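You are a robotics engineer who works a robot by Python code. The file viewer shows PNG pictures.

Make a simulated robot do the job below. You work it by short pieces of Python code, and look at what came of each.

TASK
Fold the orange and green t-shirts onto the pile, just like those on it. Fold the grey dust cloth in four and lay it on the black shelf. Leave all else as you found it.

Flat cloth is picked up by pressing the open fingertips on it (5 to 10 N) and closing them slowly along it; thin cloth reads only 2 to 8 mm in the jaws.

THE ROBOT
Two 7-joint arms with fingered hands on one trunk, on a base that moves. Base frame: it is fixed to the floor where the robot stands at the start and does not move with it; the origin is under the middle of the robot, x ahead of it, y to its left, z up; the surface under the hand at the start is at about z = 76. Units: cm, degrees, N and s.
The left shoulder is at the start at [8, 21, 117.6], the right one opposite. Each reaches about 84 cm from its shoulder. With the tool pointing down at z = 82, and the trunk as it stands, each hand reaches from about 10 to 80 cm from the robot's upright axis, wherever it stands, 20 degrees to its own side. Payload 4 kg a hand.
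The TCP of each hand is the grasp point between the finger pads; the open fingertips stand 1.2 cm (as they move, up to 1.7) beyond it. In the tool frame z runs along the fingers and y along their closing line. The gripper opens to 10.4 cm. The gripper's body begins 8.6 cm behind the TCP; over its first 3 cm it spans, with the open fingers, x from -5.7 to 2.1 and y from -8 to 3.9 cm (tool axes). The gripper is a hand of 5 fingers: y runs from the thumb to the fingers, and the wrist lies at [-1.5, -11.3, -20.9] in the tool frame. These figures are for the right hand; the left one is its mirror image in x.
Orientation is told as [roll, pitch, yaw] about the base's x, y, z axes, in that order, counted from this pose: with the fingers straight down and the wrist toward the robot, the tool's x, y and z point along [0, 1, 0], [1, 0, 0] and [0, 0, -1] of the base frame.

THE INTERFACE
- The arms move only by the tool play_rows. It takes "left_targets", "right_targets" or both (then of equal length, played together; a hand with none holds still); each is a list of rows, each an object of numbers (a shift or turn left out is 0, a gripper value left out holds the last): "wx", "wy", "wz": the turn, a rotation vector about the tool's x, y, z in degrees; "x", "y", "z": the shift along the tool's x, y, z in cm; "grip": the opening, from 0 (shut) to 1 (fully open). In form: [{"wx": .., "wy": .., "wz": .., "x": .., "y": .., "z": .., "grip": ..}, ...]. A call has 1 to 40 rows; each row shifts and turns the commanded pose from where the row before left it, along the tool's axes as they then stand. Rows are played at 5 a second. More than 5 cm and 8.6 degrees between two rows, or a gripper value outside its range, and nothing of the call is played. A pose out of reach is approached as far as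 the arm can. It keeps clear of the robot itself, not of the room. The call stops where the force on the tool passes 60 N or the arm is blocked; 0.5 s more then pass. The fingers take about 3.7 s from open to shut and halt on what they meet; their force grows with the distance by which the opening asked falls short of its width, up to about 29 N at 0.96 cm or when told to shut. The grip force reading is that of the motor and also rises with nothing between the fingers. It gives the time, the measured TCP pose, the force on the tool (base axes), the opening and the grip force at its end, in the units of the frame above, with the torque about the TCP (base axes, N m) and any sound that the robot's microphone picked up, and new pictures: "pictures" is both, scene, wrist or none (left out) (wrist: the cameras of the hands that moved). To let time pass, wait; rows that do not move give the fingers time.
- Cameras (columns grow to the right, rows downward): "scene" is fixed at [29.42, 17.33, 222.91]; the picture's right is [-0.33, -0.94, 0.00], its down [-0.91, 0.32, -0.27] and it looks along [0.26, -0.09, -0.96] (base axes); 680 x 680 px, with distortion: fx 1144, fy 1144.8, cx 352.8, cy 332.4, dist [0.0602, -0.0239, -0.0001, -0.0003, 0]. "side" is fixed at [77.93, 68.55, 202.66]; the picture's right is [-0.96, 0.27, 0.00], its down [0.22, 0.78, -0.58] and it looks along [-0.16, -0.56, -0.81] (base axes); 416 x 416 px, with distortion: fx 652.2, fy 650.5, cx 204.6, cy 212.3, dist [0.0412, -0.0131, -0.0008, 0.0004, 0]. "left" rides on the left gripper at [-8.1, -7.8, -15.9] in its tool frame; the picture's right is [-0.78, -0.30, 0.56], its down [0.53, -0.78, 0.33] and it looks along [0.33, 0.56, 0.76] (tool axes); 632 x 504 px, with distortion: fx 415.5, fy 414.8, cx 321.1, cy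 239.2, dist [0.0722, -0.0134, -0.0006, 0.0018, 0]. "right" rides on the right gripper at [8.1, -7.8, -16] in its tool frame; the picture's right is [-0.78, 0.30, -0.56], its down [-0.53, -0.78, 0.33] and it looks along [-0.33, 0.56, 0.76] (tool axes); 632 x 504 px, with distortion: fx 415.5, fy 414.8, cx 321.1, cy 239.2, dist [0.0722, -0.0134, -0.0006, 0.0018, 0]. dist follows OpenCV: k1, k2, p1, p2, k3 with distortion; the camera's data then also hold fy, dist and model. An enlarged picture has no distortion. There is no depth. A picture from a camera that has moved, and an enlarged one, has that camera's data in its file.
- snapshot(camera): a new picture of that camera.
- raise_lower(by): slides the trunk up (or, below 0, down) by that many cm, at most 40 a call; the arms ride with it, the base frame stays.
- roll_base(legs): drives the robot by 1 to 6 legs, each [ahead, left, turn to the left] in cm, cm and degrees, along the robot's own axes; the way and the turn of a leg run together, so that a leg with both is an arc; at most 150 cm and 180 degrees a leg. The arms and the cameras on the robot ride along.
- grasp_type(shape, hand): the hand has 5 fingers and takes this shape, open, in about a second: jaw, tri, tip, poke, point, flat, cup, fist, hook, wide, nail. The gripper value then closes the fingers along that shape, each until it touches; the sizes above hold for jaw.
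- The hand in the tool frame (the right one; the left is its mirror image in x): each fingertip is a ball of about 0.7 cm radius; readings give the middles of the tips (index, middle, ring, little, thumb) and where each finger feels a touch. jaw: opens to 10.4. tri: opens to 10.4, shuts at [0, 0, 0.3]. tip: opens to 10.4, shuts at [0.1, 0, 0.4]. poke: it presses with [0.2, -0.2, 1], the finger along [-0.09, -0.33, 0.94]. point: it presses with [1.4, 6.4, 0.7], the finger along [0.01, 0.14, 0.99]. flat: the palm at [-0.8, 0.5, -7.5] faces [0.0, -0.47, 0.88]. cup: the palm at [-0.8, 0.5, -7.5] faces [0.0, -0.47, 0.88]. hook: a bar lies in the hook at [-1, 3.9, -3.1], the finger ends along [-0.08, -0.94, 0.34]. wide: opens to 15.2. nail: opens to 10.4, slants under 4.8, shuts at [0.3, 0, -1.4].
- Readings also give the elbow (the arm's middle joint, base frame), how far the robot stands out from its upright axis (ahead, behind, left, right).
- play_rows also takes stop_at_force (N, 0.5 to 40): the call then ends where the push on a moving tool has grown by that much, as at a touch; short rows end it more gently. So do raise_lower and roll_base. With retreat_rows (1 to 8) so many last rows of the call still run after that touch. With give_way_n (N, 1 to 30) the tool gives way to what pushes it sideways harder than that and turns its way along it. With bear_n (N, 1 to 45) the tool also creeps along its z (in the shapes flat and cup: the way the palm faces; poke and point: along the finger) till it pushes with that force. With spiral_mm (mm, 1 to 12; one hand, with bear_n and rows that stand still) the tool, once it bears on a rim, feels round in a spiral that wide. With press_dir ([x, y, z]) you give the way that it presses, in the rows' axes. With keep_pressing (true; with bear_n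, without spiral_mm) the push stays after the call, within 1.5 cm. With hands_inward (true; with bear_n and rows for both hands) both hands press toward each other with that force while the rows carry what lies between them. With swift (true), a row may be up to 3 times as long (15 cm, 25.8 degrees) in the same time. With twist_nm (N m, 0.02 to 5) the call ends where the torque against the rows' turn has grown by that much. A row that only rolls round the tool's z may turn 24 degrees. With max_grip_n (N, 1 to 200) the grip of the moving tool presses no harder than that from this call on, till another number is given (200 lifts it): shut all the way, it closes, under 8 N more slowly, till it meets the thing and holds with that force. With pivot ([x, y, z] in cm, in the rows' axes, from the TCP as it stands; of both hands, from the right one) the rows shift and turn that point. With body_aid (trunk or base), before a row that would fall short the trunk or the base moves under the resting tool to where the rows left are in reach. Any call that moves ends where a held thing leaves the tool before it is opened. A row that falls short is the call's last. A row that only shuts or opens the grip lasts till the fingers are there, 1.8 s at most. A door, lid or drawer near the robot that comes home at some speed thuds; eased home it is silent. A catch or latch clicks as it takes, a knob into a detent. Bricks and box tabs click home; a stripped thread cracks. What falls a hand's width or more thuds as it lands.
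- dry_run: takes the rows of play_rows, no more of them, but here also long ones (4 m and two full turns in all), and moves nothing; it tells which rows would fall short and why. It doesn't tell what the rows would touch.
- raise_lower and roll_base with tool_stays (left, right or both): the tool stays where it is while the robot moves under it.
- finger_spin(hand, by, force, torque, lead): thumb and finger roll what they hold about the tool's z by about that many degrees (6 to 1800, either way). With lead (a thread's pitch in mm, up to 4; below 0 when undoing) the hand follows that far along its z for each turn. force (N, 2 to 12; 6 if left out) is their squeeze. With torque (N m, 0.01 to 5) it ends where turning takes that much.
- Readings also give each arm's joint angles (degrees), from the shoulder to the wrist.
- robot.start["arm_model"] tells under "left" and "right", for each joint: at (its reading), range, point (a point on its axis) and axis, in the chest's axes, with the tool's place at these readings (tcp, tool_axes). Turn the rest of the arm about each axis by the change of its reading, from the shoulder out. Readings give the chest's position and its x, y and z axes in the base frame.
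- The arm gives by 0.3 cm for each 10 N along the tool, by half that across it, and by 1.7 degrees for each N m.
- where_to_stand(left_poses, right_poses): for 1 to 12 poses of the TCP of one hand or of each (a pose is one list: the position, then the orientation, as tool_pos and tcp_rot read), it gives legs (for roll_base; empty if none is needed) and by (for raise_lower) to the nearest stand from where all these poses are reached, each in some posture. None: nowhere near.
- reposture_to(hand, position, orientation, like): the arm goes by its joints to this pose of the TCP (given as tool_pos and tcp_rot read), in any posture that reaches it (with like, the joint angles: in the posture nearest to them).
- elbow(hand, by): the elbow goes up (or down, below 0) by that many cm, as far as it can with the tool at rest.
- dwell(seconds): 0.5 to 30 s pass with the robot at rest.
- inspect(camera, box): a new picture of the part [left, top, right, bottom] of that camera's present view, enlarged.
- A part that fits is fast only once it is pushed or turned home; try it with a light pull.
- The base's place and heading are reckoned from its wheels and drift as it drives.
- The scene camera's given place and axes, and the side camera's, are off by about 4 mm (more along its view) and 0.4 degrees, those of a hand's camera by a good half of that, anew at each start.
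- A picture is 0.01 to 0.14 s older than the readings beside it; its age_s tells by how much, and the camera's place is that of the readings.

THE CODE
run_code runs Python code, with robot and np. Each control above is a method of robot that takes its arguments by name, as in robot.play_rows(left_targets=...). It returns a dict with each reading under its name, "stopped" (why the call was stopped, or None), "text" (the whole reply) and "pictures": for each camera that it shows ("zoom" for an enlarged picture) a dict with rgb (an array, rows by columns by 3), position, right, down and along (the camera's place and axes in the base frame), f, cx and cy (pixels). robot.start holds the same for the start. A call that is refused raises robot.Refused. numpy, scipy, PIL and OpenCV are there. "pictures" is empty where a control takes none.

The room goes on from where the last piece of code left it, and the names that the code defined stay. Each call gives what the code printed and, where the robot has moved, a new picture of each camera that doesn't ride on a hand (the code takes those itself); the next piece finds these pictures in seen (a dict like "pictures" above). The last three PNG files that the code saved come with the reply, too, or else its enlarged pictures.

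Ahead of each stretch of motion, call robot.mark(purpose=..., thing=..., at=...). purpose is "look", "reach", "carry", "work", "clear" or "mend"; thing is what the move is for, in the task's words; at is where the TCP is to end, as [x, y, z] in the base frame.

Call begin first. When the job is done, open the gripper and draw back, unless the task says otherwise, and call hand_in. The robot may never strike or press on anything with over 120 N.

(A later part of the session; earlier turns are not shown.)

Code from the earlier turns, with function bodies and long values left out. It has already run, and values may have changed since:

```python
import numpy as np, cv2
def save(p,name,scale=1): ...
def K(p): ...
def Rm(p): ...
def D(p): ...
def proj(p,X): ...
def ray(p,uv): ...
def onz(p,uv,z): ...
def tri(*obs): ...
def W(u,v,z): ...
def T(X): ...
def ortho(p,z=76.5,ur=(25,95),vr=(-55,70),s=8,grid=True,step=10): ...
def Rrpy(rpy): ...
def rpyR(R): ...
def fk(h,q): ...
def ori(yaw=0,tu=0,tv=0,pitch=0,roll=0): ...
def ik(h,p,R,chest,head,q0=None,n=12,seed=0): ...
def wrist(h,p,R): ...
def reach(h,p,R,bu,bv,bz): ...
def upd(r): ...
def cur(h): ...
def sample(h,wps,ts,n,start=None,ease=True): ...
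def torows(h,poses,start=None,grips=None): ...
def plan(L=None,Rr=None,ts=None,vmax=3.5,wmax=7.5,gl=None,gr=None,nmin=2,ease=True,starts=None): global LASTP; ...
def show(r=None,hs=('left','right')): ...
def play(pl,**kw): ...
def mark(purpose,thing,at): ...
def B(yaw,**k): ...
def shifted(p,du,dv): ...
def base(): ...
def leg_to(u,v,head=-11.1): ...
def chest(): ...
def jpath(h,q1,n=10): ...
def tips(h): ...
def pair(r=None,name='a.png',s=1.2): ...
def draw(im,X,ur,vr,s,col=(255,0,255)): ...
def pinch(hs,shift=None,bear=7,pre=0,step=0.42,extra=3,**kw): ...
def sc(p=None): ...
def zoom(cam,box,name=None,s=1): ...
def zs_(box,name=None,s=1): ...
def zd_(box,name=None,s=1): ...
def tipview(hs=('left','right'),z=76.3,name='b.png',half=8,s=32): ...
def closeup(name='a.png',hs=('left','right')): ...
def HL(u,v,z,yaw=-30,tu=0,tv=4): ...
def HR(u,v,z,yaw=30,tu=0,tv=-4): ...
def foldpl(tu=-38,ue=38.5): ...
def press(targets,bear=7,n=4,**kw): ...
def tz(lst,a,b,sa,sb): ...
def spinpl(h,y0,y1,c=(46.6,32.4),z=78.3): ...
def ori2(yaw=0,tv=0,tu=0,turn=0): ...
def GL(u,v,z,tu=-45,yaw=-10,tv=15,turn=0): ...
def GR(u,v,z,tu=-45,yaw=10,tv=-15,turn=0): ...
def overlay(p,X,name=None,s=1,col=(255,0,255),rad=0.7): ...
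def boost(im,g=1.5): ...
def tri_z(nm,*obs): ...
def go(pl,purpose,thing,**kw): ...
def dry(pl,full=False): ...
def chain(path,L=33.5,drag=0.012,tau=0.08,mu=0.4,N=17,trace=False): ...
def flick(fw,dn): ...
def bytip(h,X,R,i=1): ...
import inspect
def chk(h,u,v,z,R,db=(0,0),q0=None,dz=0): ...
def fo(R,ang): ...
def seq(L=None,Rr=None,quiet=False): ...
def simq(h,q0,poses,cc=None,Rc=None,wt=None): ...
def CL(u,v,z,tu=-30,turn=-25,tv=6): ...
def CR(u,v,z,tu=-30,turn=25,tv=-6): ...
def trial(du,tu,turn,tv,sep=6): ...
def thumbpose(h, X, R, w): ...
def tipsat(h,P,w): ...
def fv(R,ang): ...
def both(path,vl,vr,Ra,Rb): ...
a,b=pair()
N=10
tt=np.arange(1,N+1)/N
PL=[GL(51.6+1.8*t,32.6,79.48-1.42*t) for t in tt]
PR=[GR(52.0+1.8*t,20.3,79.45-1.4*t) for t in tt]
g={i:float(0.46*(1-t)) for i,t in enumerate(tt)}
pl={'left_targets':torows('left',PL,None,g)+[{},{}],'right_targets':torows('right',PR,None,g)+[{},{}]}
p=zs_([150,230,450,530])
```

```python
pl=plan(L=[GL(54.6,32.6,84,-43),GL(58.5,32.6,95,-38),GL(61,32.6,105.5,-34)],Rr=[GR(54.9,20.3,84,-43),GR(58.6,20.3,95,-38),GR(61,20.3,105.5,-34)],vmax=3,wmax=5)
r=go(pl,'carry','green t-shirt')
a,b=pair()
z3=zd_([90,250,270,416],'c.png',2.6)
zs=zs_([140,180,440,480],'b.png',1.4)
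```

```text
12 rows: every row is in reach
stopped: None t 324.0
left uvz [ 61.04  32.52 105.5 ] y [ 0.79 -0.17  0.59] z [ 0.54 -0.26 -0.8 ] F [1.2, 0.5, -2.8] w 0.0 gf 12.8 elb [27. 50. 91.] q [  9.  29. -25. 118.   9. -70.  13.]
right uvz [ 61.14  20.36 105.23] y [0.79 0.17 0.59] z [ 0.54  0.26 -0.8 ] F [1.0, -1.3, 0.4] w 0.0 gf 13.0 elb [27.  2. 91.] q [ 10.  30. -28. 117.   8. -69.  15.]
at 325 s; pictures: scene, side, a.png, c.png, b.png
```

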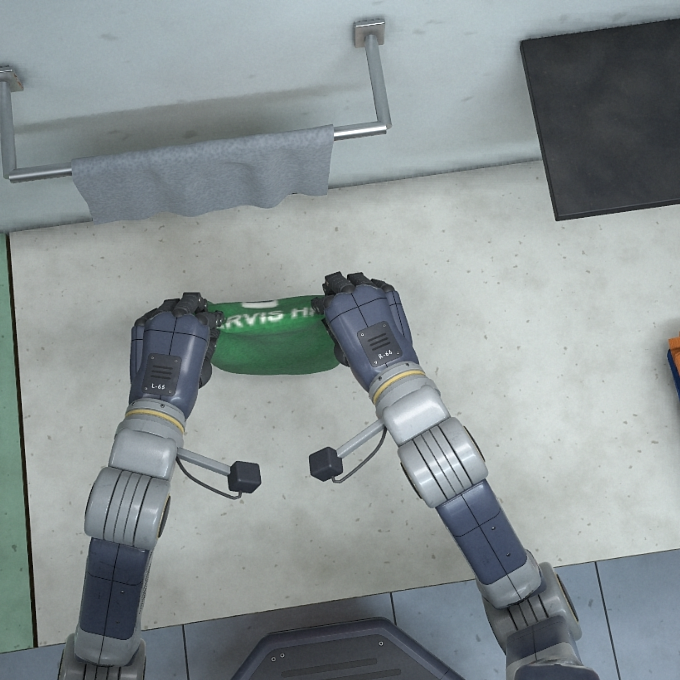

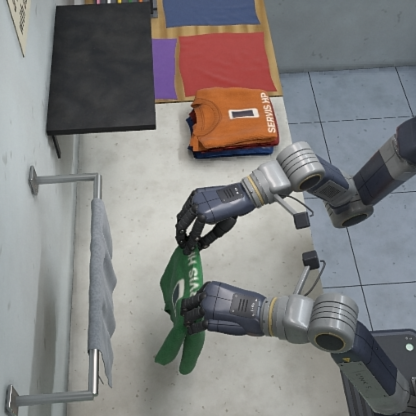

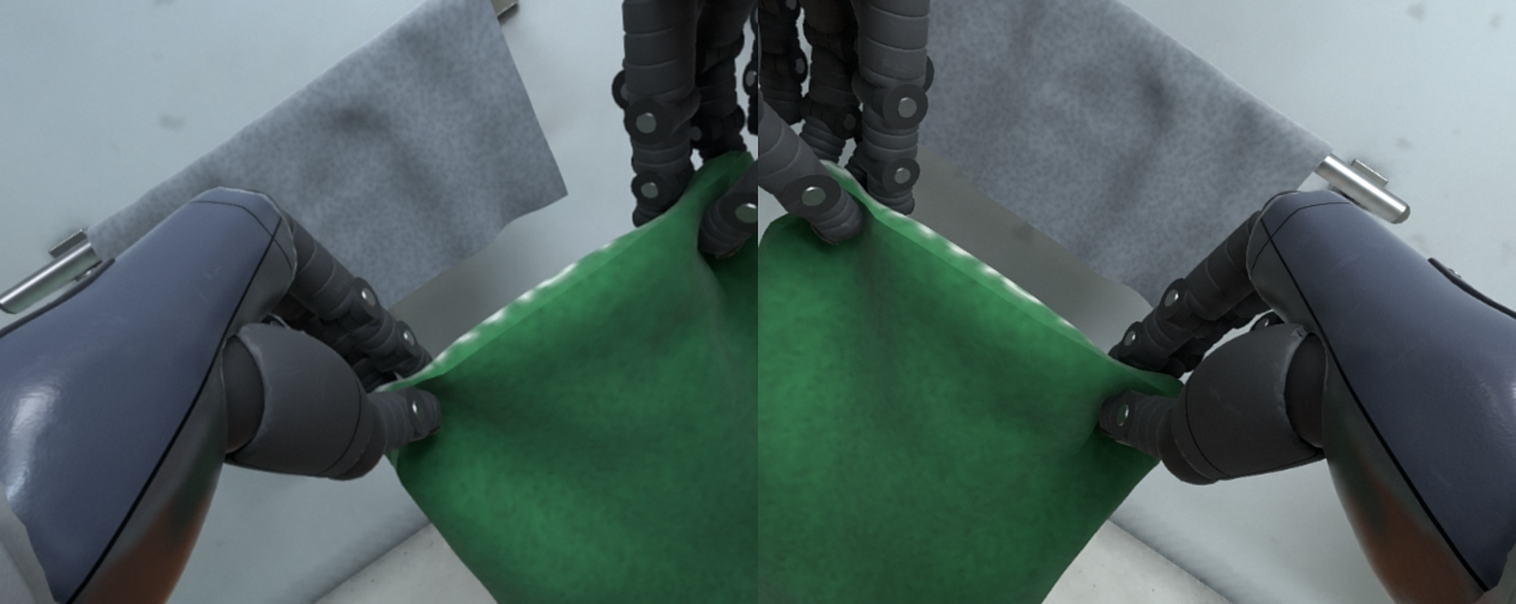

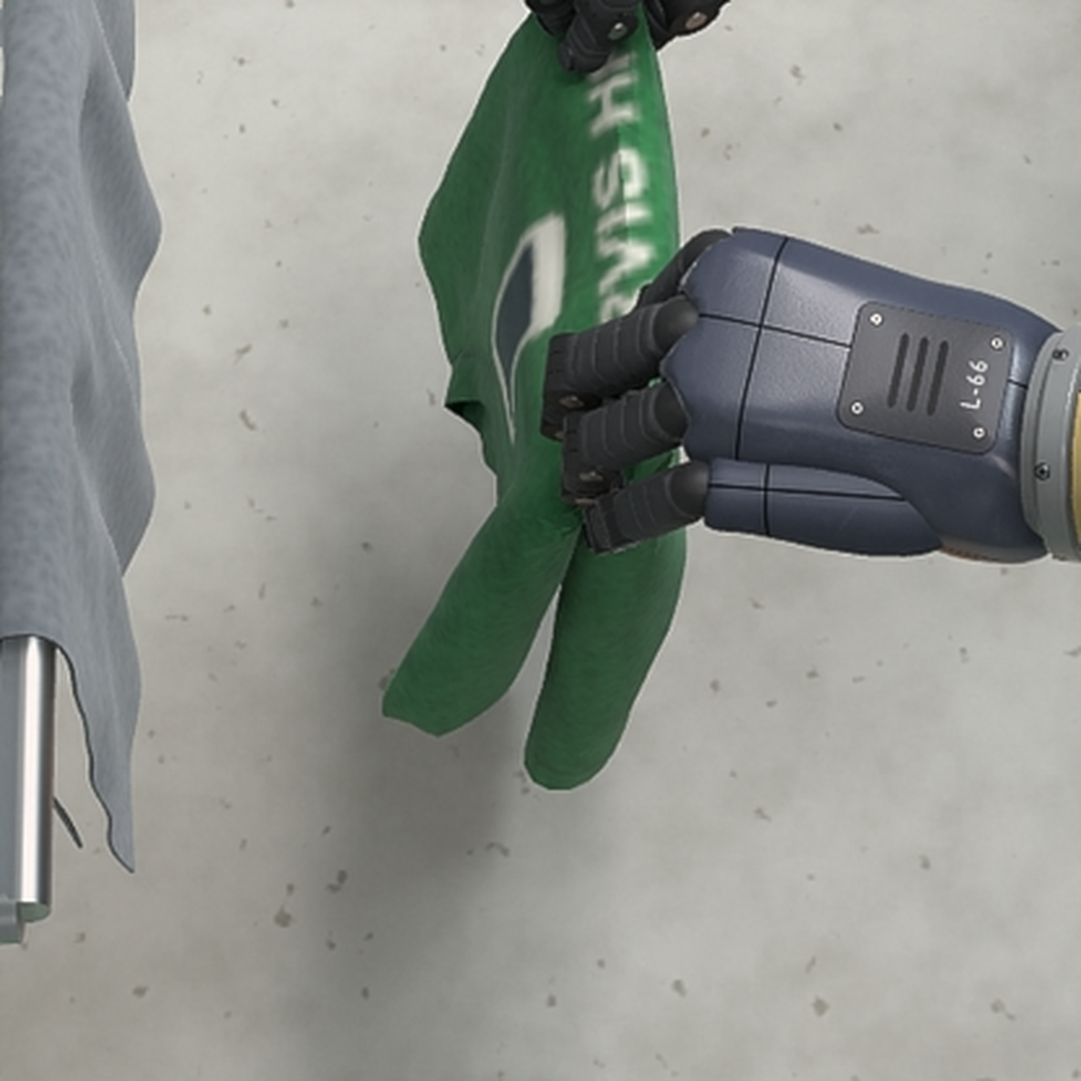

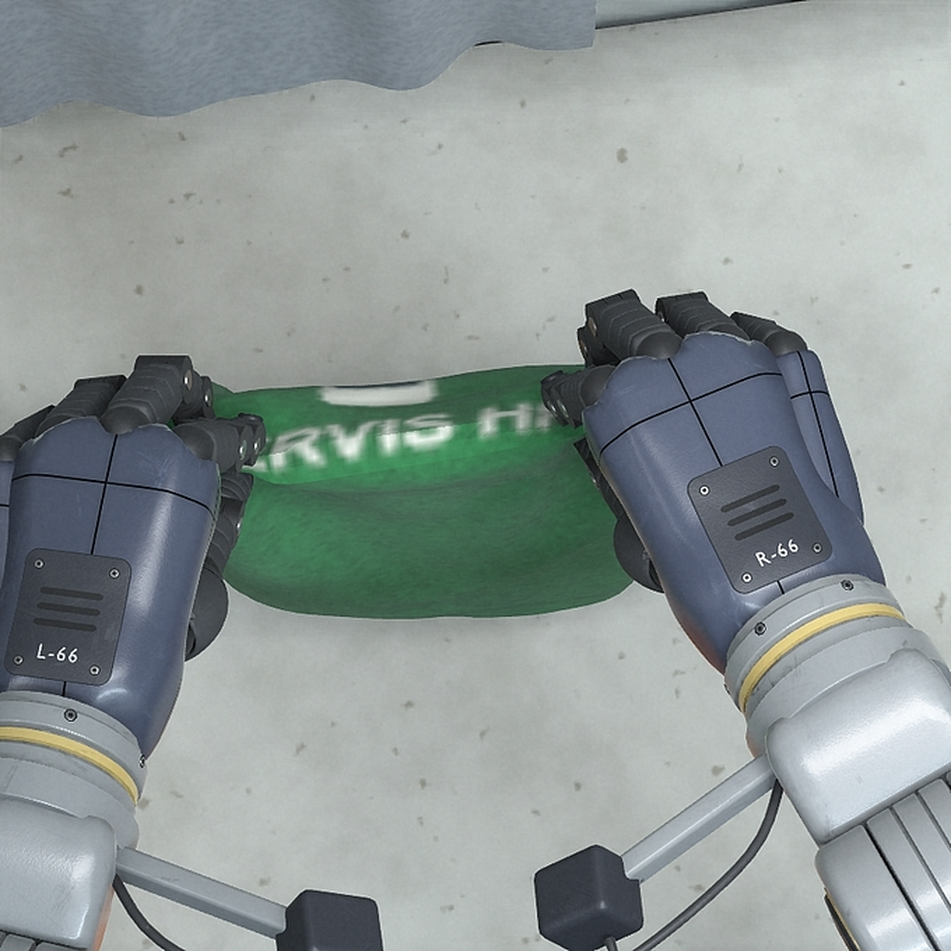

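```python
def onv(p,uv,v):
    A=T(onz(p,uv,70.)); B=T(onz(p,uv,110.)); t=(v-A[1])/(B[1]-A[1]); return A+t*(B-A)
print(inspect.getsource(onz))
for nm,uv,v in [('hem',(560,789),34.3),('shoulder',(437,735),33.8),('collar',(385,712),31.8)]:
    print(nm,onv(z3,np.array(uv)/2.6,v).round(1))
zp=zd_([175,70,295,175],'a.png',2.6)
```

```text
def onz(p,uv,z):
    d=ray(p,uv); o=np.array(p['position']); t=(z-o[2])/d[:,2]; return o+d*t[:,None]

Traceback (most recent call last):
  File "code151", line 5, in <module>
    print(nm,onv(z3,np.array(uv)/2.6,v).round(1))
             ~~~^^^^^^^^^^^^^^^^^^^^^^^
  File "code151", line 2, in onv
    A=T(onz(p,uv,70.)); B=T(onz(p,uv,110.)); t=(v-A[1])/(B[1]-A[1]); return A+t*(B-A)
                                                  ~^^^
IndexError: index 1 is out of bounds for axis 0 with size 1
at 325 s; pictures: none, as the robot has not moved
```

```python
def onv(p,uv,v):
    A=T(onz(p,uv,70.)[0]); B=T(onz(p,uv,110.)[0]); t=(v-A[1])/(B[1]-A[1]); return A+t*(B-A)
def onu(p,uv,u):
    A=T(onz(p,uv,70.)[0]); B=T(onz(p,uv,110.)[0]); t=(u-A[0])/(B[0]-A[0]); return A+t*(B-A)
for nm,uv,v in [('hem',(560,789),34.3),('shoulder',(437,735),33.8),('collar',(385,712),31.8)]:
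    print(nm,onv(z3,np.array(uv)/2.6,v).round(1))
zp=zd_([175,70,295,175],'a.png',2.6)
```

```text
hem [63.6 34.3 82.7]
shoulder [67.3 33.8 86.6]
collar [69.1 31.8 84. ]
at 326 s; pictures: a.png
```

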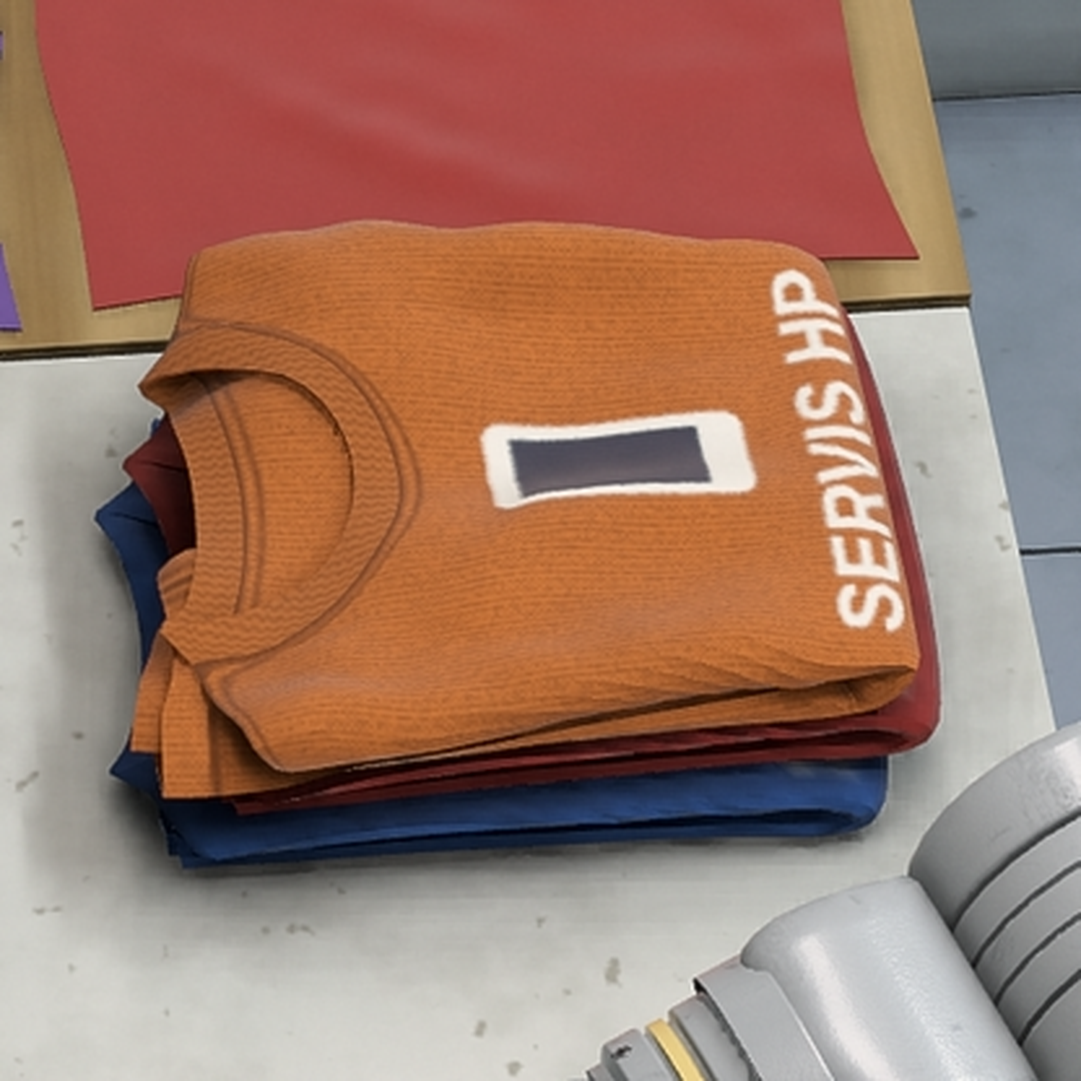

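```python
pl=plan(L=[GL(60.6,32.6,108,-34)],Rr=[GR(60.6,20.3,108,-34)],vmax=2)
r=go(pl,'carry','green t-shirt')
leg=leg_to(0.5,-32.0); print(leg)
mark('carry','green t-shirt',W(55.5,-37.9,108))
r=upd(robot.roll_base(legs=[leg])); show(r,['left','right']); print(T(base()[0]),base()[1])
a,b=pair()
zp=zd_([150,40,320,190],'b.png',2.6)
```

```text
2 rows: every row is in reach
stopped: None t 326.6
left uvz [ 60.59  32.56 107.96] y [ 0.79 -0.17  0.59] z [ 0.54 -0.26 -0.8 ] F [1.2, -0.2, -2.2] w 0.0 gf 12.6 elb [29. 50. 92.] q [  8.  34. -24. 119.  10. -75.  15.]
right uvz [ 60.57  20.25 108.  ] y [0.79 0.17 0.58] z [ 0.53  0.26 -0.8 ] F [2.2, -0.3, -0.4] w 0.0 gf 13.0 elb [29.  2. 92.] q [  9.  35. -26. 118.  10. -75.  17.]
[-4.9759242567907584, -58.22299811079519, 0.20000000000000107]
stopped: None t 330.1
left uvz [ 55.6  -25.24 107.93] y [ 0.79 -0.15  0.59] z [ 0.55 -0.25 -0.8 ] F [1.3, 0.2, -1.7] w 0.0 gf 13.3 elb [23. -8. 92.] q [  8.  34. -24. 119.  10. -75.  15.]
right uvz [ 55.86 -37.54 108.01] y [0.79 0.18 0.58] z [ 0.53  0.27 -0.8 ] F [2.3, -0.9, 0.7] w 0.0 gf 13.2 elb [ 25. -57.  92.] q [  9.  35. -26. 118.  10. -75.  17.]
[  1.46 -33.29   0.  ] -10.3
at 331 s; pictures: scene, side, a.png, b.png
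```

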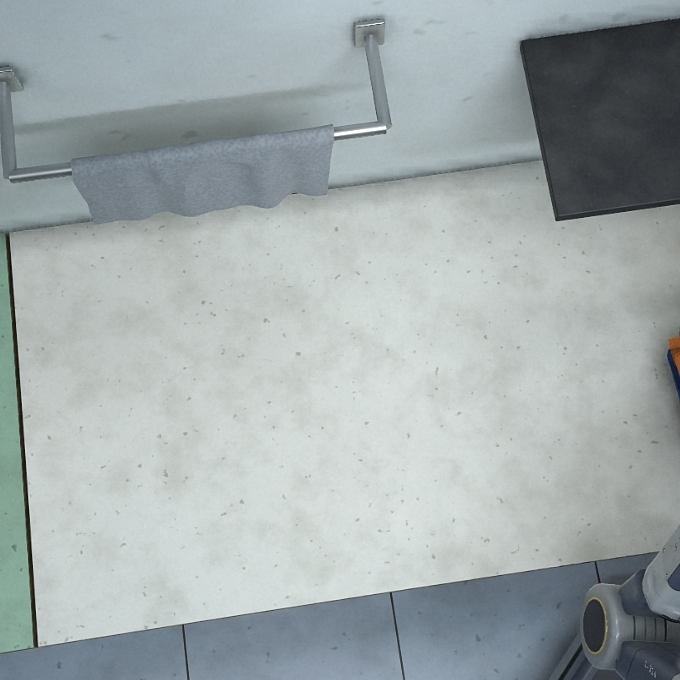

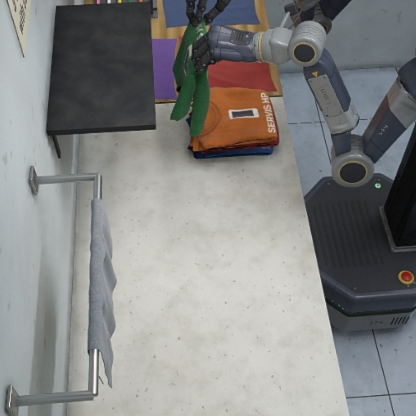

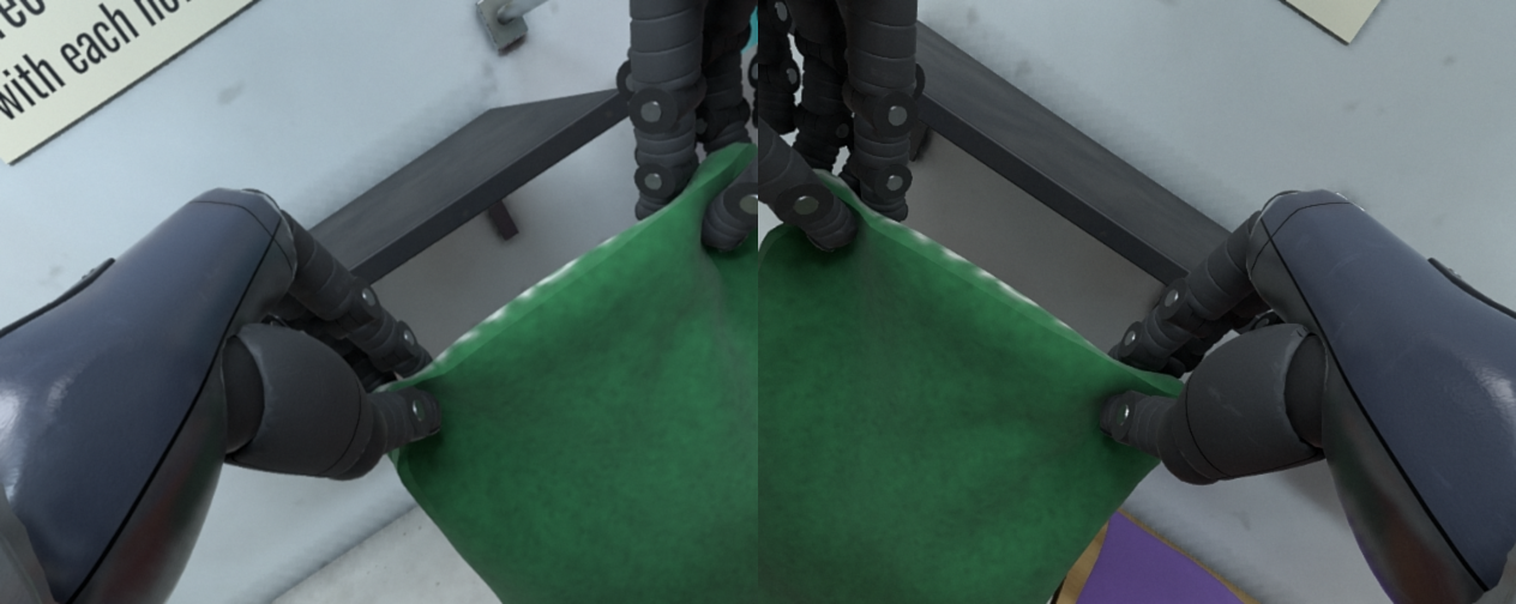

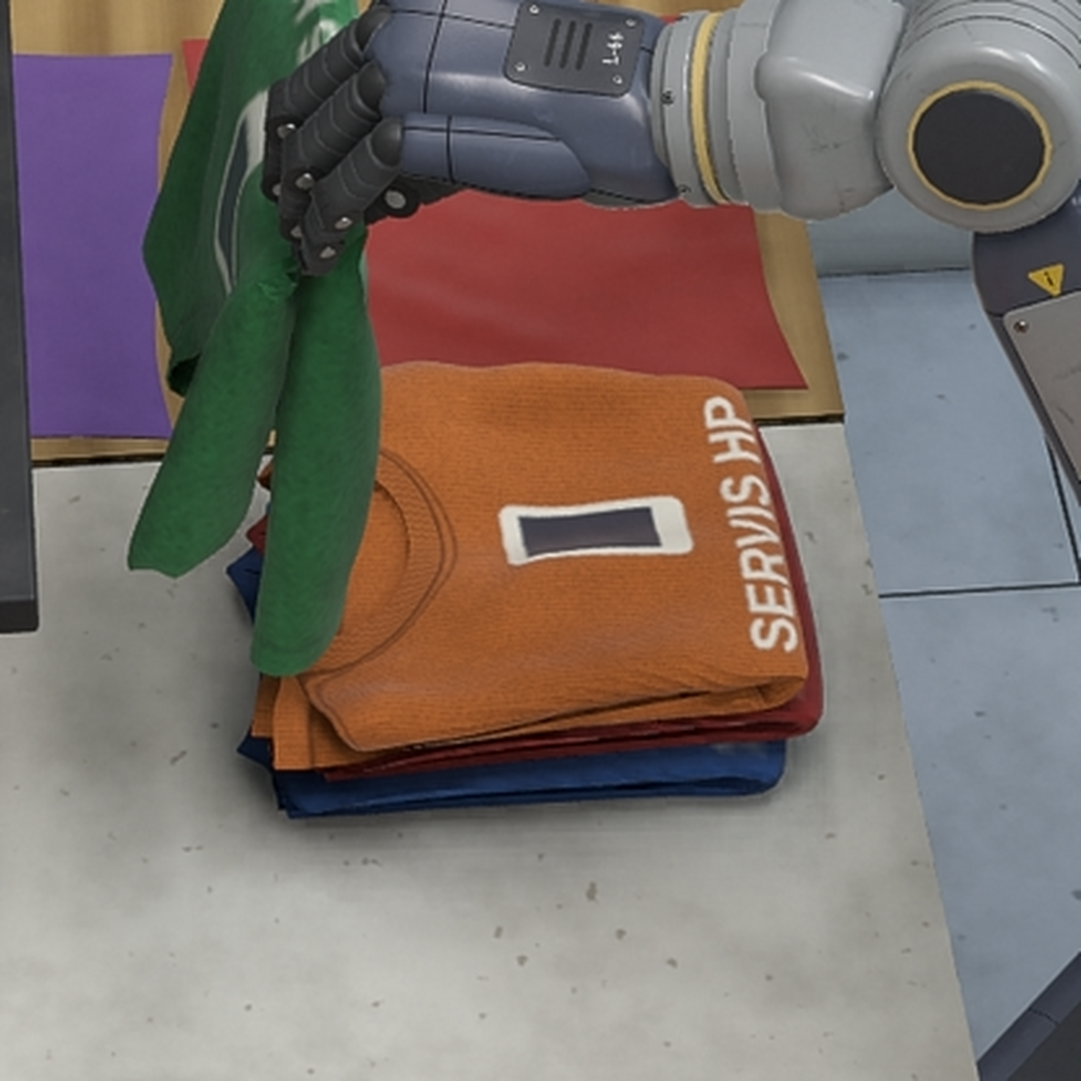

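```python
s=robot.snapshot(camera='side'); print([k for k in s.keys()][:40])
try: upd(s)
except Exception as e: print(e)
print(T(cur('left')[0]),T(cur('right')[0]),T(base()[0]),base()[1],T(chest()[0]))
```

```text
['stopped', 'text', 'taken', 'pictures']
[ 55.6  -25.24 107.93] [ 55.86 -37.54 108.01] [  1.46 -33.29   0.  ] -10.3 [  1.32 -32.74 117.57]
at 331 s; pictures: none, as the robot has not moved
```

```python
r=upd(robot.dwell(seconds=0.5)); show(r,['left','right'])
print(T(base()[0]),base()[1],T(chest()[0]))
zz=zd_([180,10,260,90]); overlay(zz,np.vstack([tips('left'),tips('right')]),'a.png',2.4)
a=robot.snapshot(camera='left')['pictures']['left']; b=robot.snapshot(camera='right')['pictures']['right']
sh=[W(65.8,v,110.4) for v in np.arange(-43,-4,3)]+[W(65.8,v,108.6) for v in np.arange(-43,-4,3)]+[W(u,-43,110.4) for u in range(66,88,3)]+[W(u,-4.9,110.4) for u in range(66,88,3)]
save(np.hstack([overlay(a,sh,s=1.3,rad=0.1),overlay(b,sh,s=1.3,rad=0.1)]),'b.png')
```

```text
stopped: None t 331.5
left uvz [ 55.6  -25.38 107.94] y [ 0.79 -0.15  0.59] z [ 0.55 -0.25 -0.8 ] F [1.3, 0.4, -2.4] w 0.0 gf 12.8 elb [23. -8. 92.] q [  8.  34. -24. 119.  10. -75.  15.]
right uvz [ 55.86 -37.69 107.99] y [0.79 0.18 0.58] z [ 0.53  0.27 -0.8 ] F [1.8, -1.1, 0.7] w 0.0 gf 12.4 elb [ 25. -57.  92.] q [  9.  35. -26. 118.  10. -75.  17.]
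[  1.46 -33.33   0.  ] -10.3 [  1.32 -32.88 117.57]
at 332 s; pictures: scene, side, a.png, b.png
```

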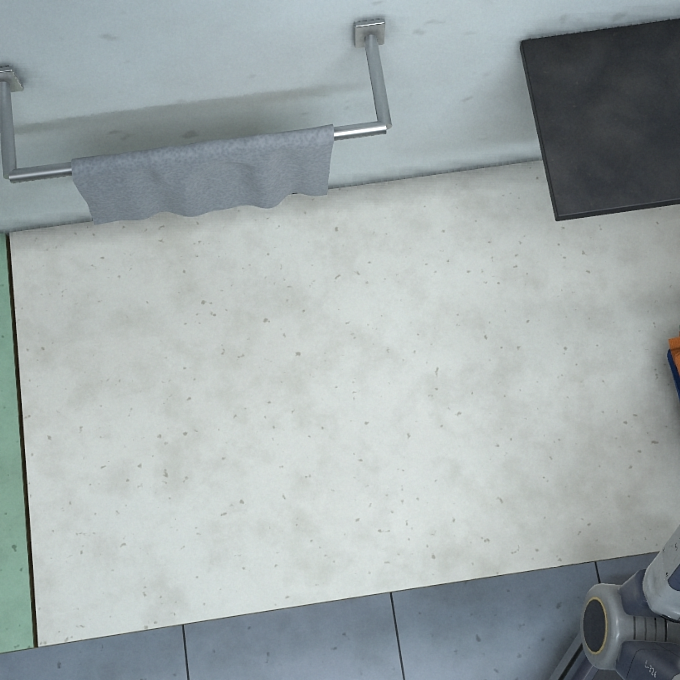

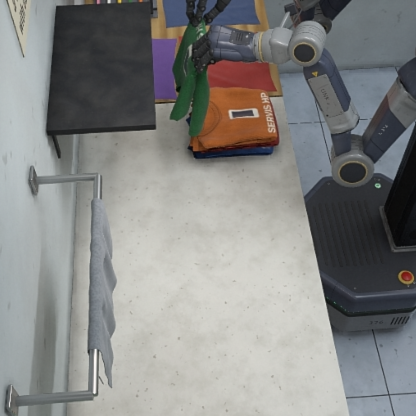

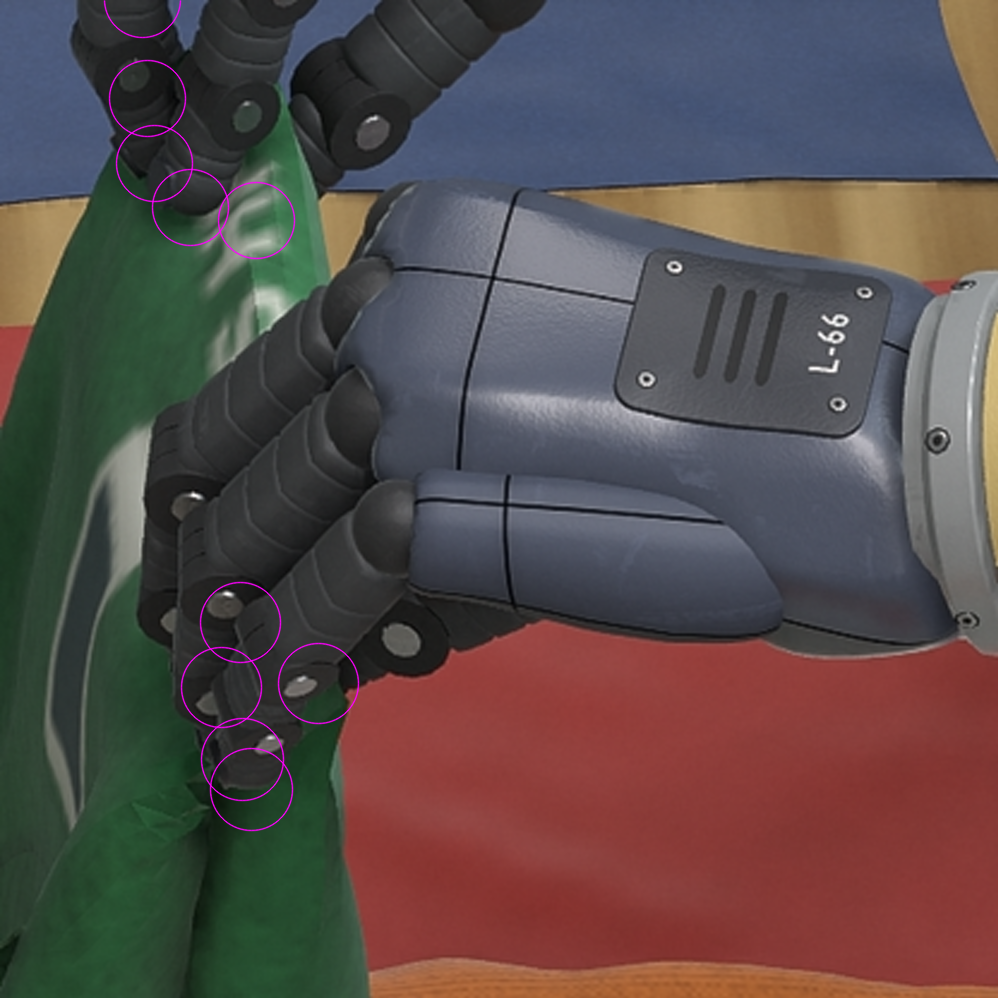

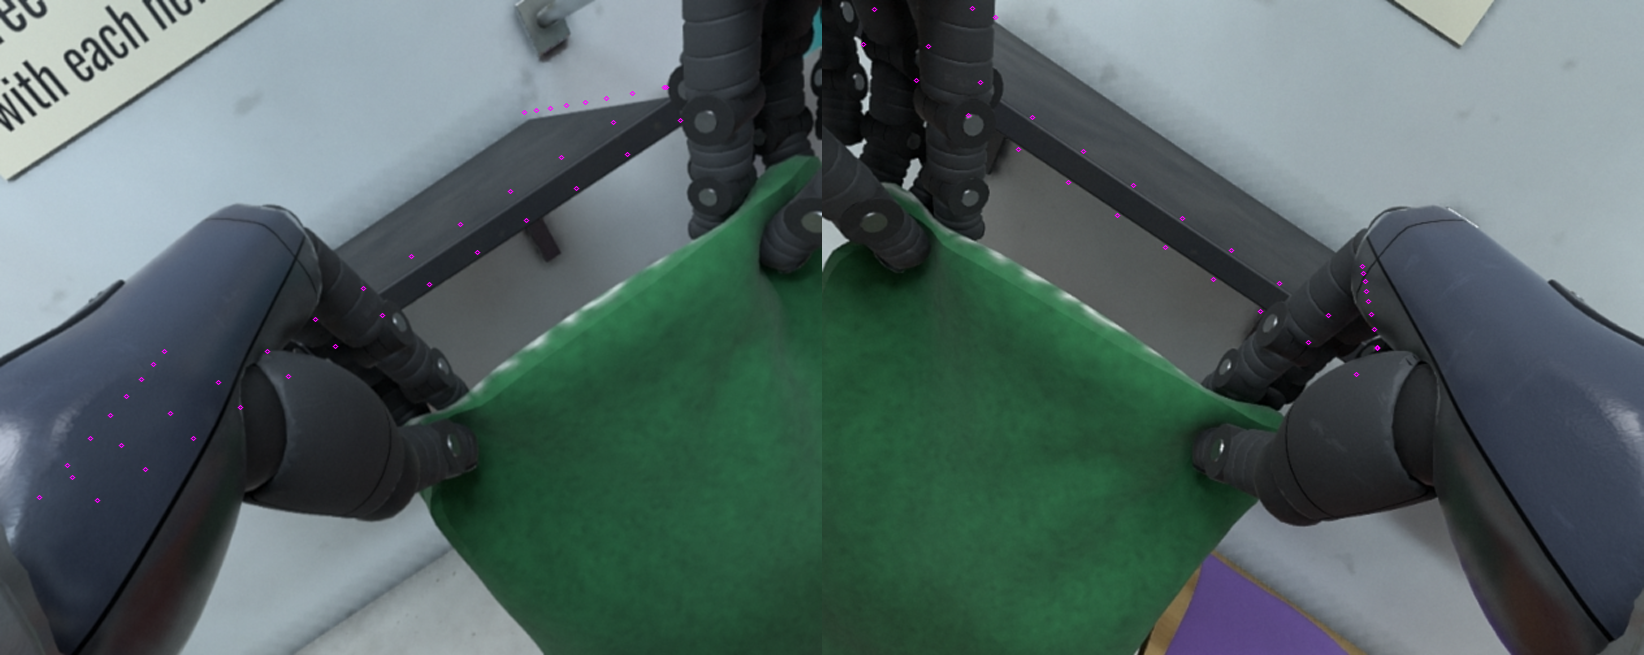

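```python
za=zs_([640,325,680,405]); zb=zd_([180,120,240,170])
save(za['rgb'],'a.png',1.4); save(zb['rgb'],'b.png',2.3)
zp=zd_([175,70,295,175])
for nm,uv,z in [('blue near-left',(860,835),76.3),('blue far-left',(183,866),76.3),('table corner',(968,308),76),('tab edge far',(10,362),76)]:
    print(nm,T(onz(zp,np.array(uv)/2.6,z)[0]).round(1))
```

```text
blue near-left [ 38.2 -24.8  76.3]
blue far-left [ 57.3 -25.1  76.3]
table corner [ 32.  -45.7  76. ]
tab edge far [ 61.2 -45.6  76. ]
at 332 s; pictures: a.png, b.png
```

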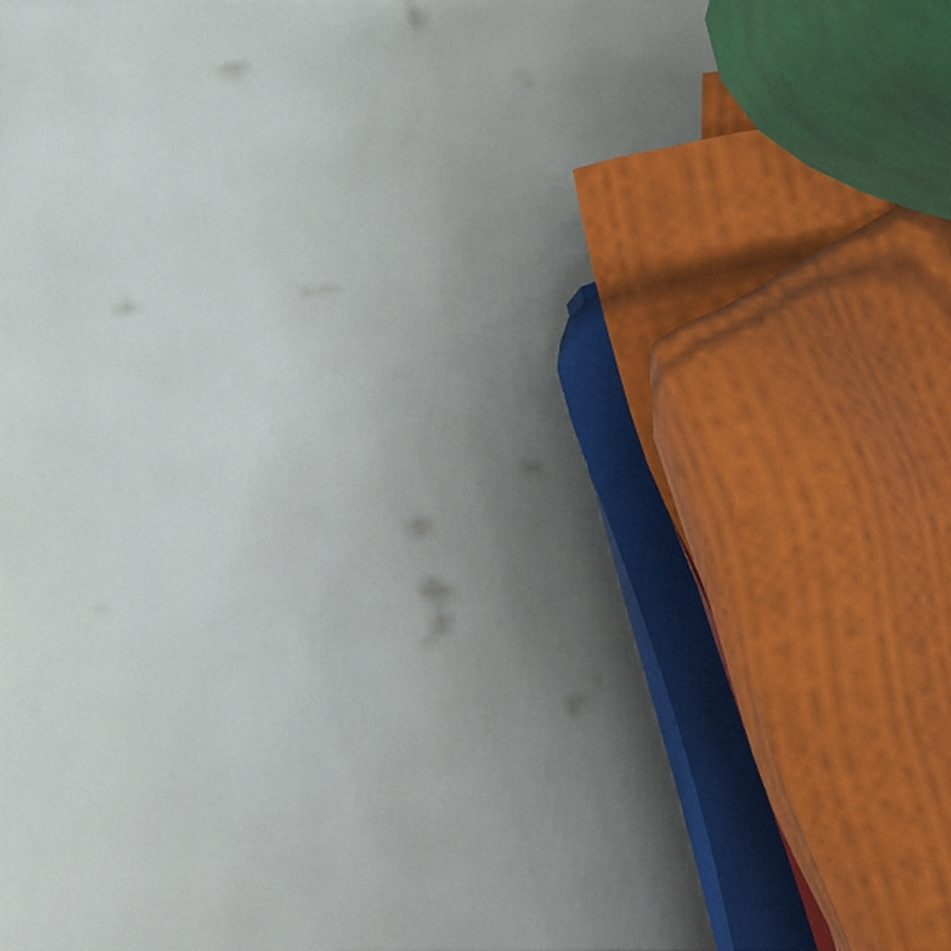

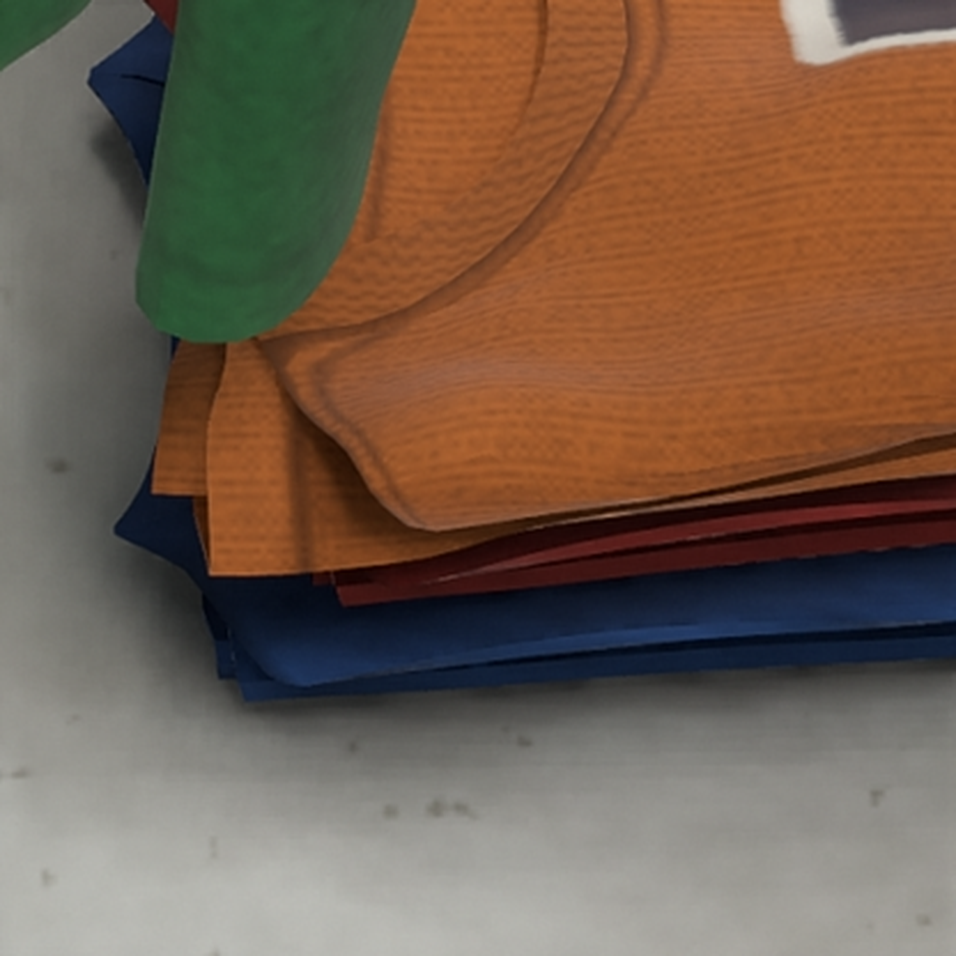

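```python
tz([('orange hem corner',(574,170),(210,576)),('orange hem2',(703,73),(152,493)),('orange shoulder',(652,352),(425,530)),('blue corner',(583,287),(245,700))],za,zb,1.4,2.3)
zc=zs_([600,250,680,350]); save(zc['rgb'],'a.png',1.3)
```

```text
orange hem corner [ 57.9  -23.65  80.92] [0.03, 0.03]
orange hem2 [ 58.69 -25.17  81.19] [0.03, 0.03]
orange shoulder [ 55.01 -23.24  82.54] [0.44, 0.44]
blue corner [ 57.43 -24.73  76.74] [0.08, 0.08]
at 332 s; pictures: a.png
```

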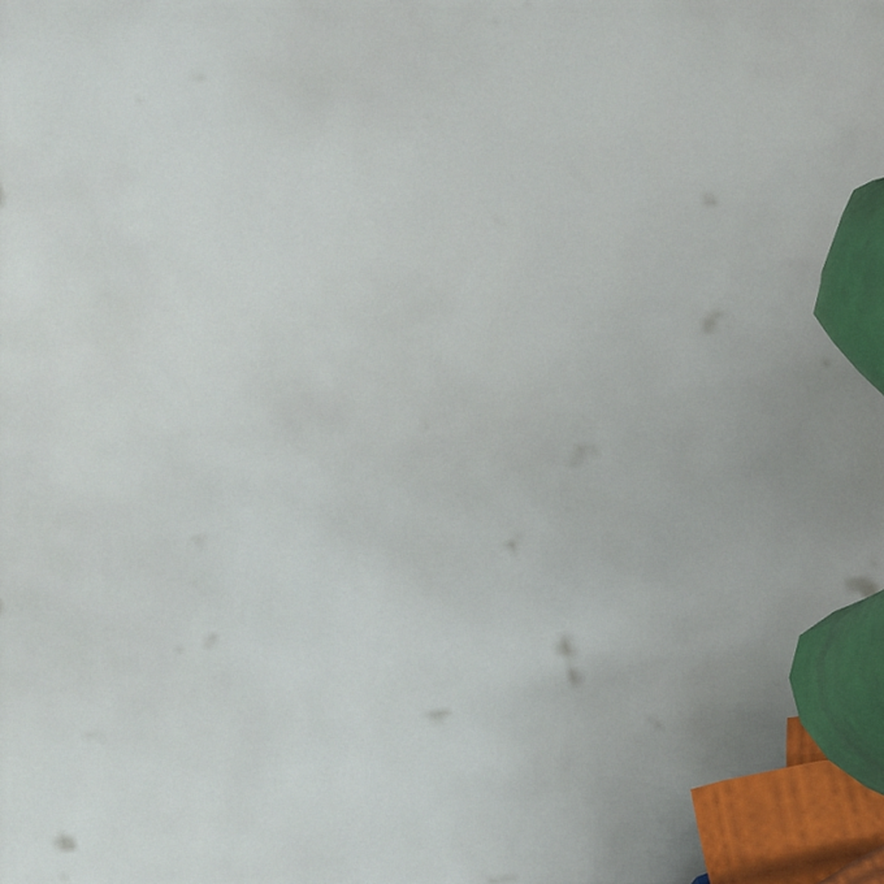

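```python
tz([('green hem',(790,680),(190/2.3*1.3,343/2.3*1.3))],zc,zb,1.3,1.3)
vl,vr=-25.5,-37.8
path=[(57.2,105.5,-36),(56.5,101.8,-40),(51.5,97.8,-44),(45.5,92,-49),(42,88.6,-52)]
d=dict(L=[GL(u,vl,z,t) for u,z,t in path+[(39.4,86,-55),(34,86.5,-55)]],Rr=[GR(u,vr,z,t) for u,z,t in path+[(39.4,86,-55),(34,86.5,-55)]]); seq(d['L'],d['Rr'])
pl=plan(L=d['L'][:5],Rr=d['Rr'][:5],vmax=2.2,wmax=5)
r=go(pl,'carry','green t-shirt')
a,b=pair()
zp=zd_([175,55,305,175],'b.png',2.6)
```

```text
green hem [ 58.08 -23.71  86.13] [0.08, 0.08]
every row is in reach
16 rows: every row is in reach
stopped: None t 335.3
left uvz [ 41.95 -25.48  88.62] y [ 0.57 -0.17  0.8 ] z [ 0.76 -0.26 -0.6 ] F [2.4, -0.3, -0.9] w 0.0 gf 13.2 elb [-8. -5. 93.] q [-22. -32.  -1. 116.  34.   8. -33.]
right uvz [ 41.97 -37.77  88.58] y [0.57 0.17 0.8 ] z [ 0.76  0.26 -0.6 ] F [2.4, -0.8, 1.1] w 0.0 gf 13.3 elb [ -8. -56.  94.] q [ -6. -33. -14. 116.   8.   7. -14.]
at 336 s; pictures: scene, side, a.png, b.png
```

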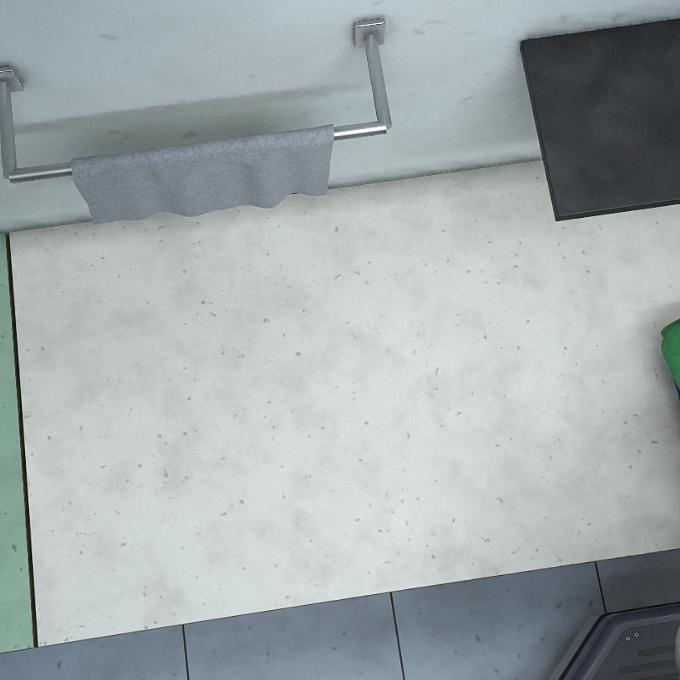

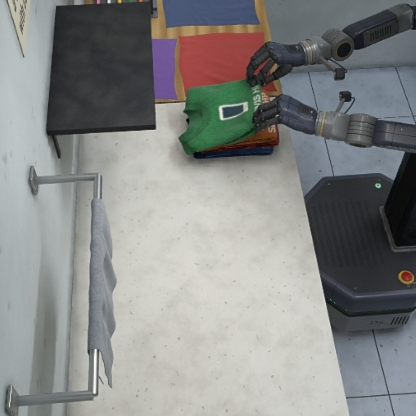

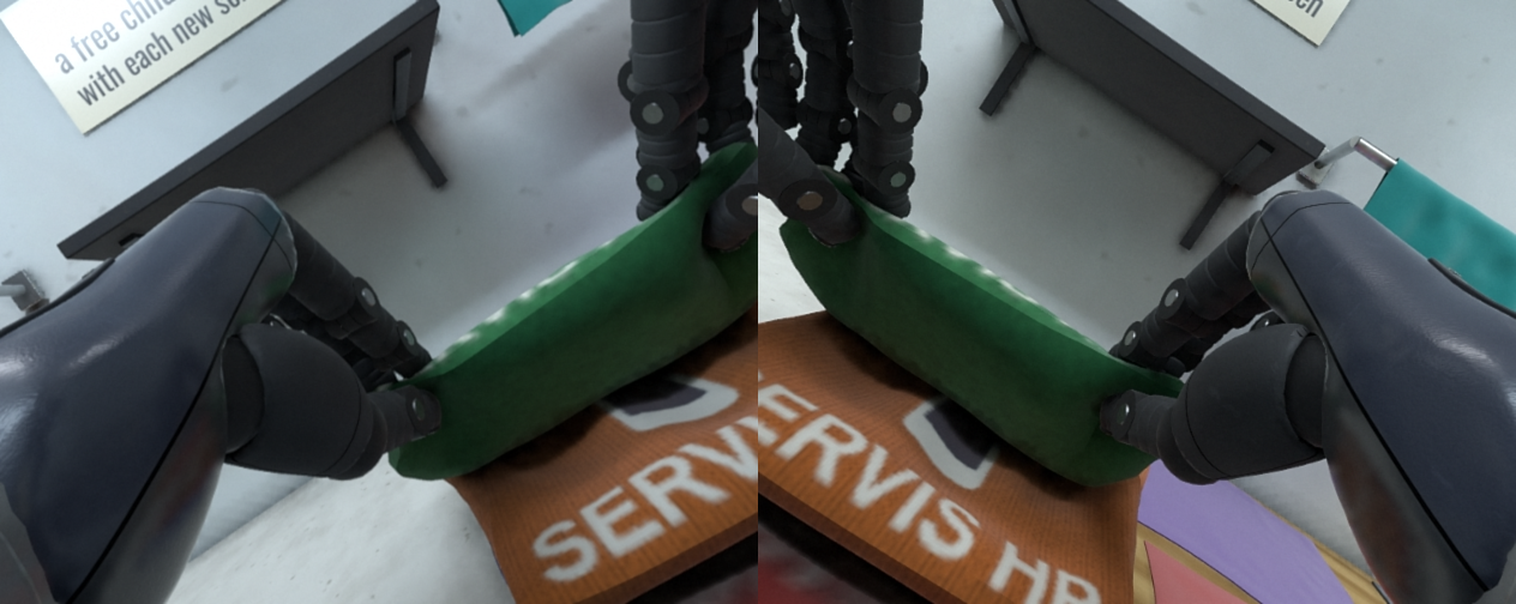

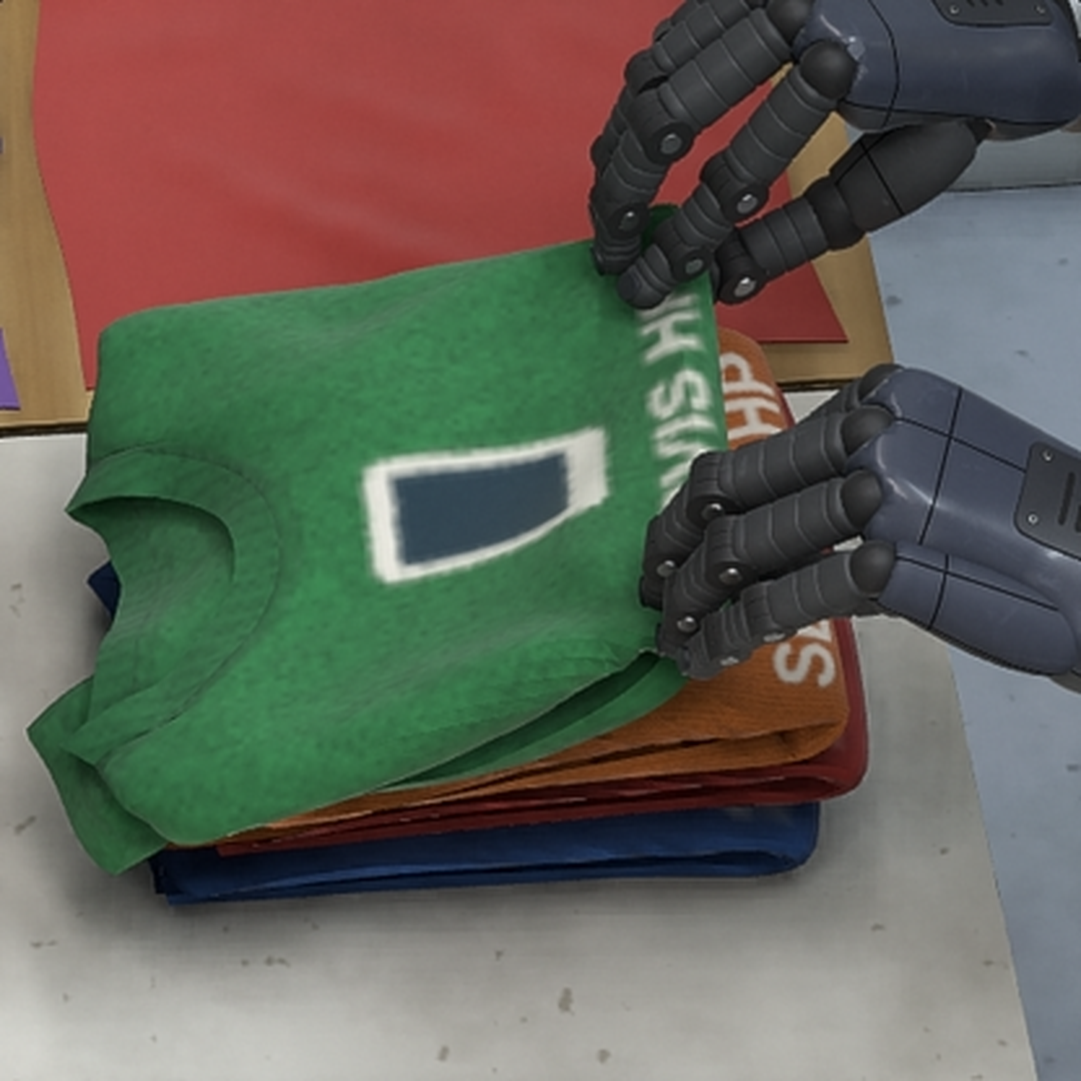

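```python
tz([('R',(678,485),(62,428)),('V',(730,455),(107,465)),('icon nl',(628,428),(147,420)),('icon nr',(735,400),(217,487))],a,b,1.2,1.2)
save(np.hstack([ortho(a,83.8,(32,50),(-44,-20),24,step=2),ortho(b,83.8,(32,50),(-44,-20),24,step=2)]),'a.png')
za=zs_([620,295,680,405]); zb=zd_([170,120,230,170])
save(za['rgb'],'b.png',1.2); save(zb['rgb'],'c.png',2.0)
```

```text
R [ 36.39 -30.85  83.61] [0.43, 0.43]
V [ 36.44 -32.38  83.45] [0.36, 0.36]
icon nl [ 41.02 -31.63  82.89] [0.22, 0.22]
icon nr [ 40.64 -35.03  82.2 ] [0.4, 0.4]
at 338 s; pictures: a.png, b.png, c.png
```

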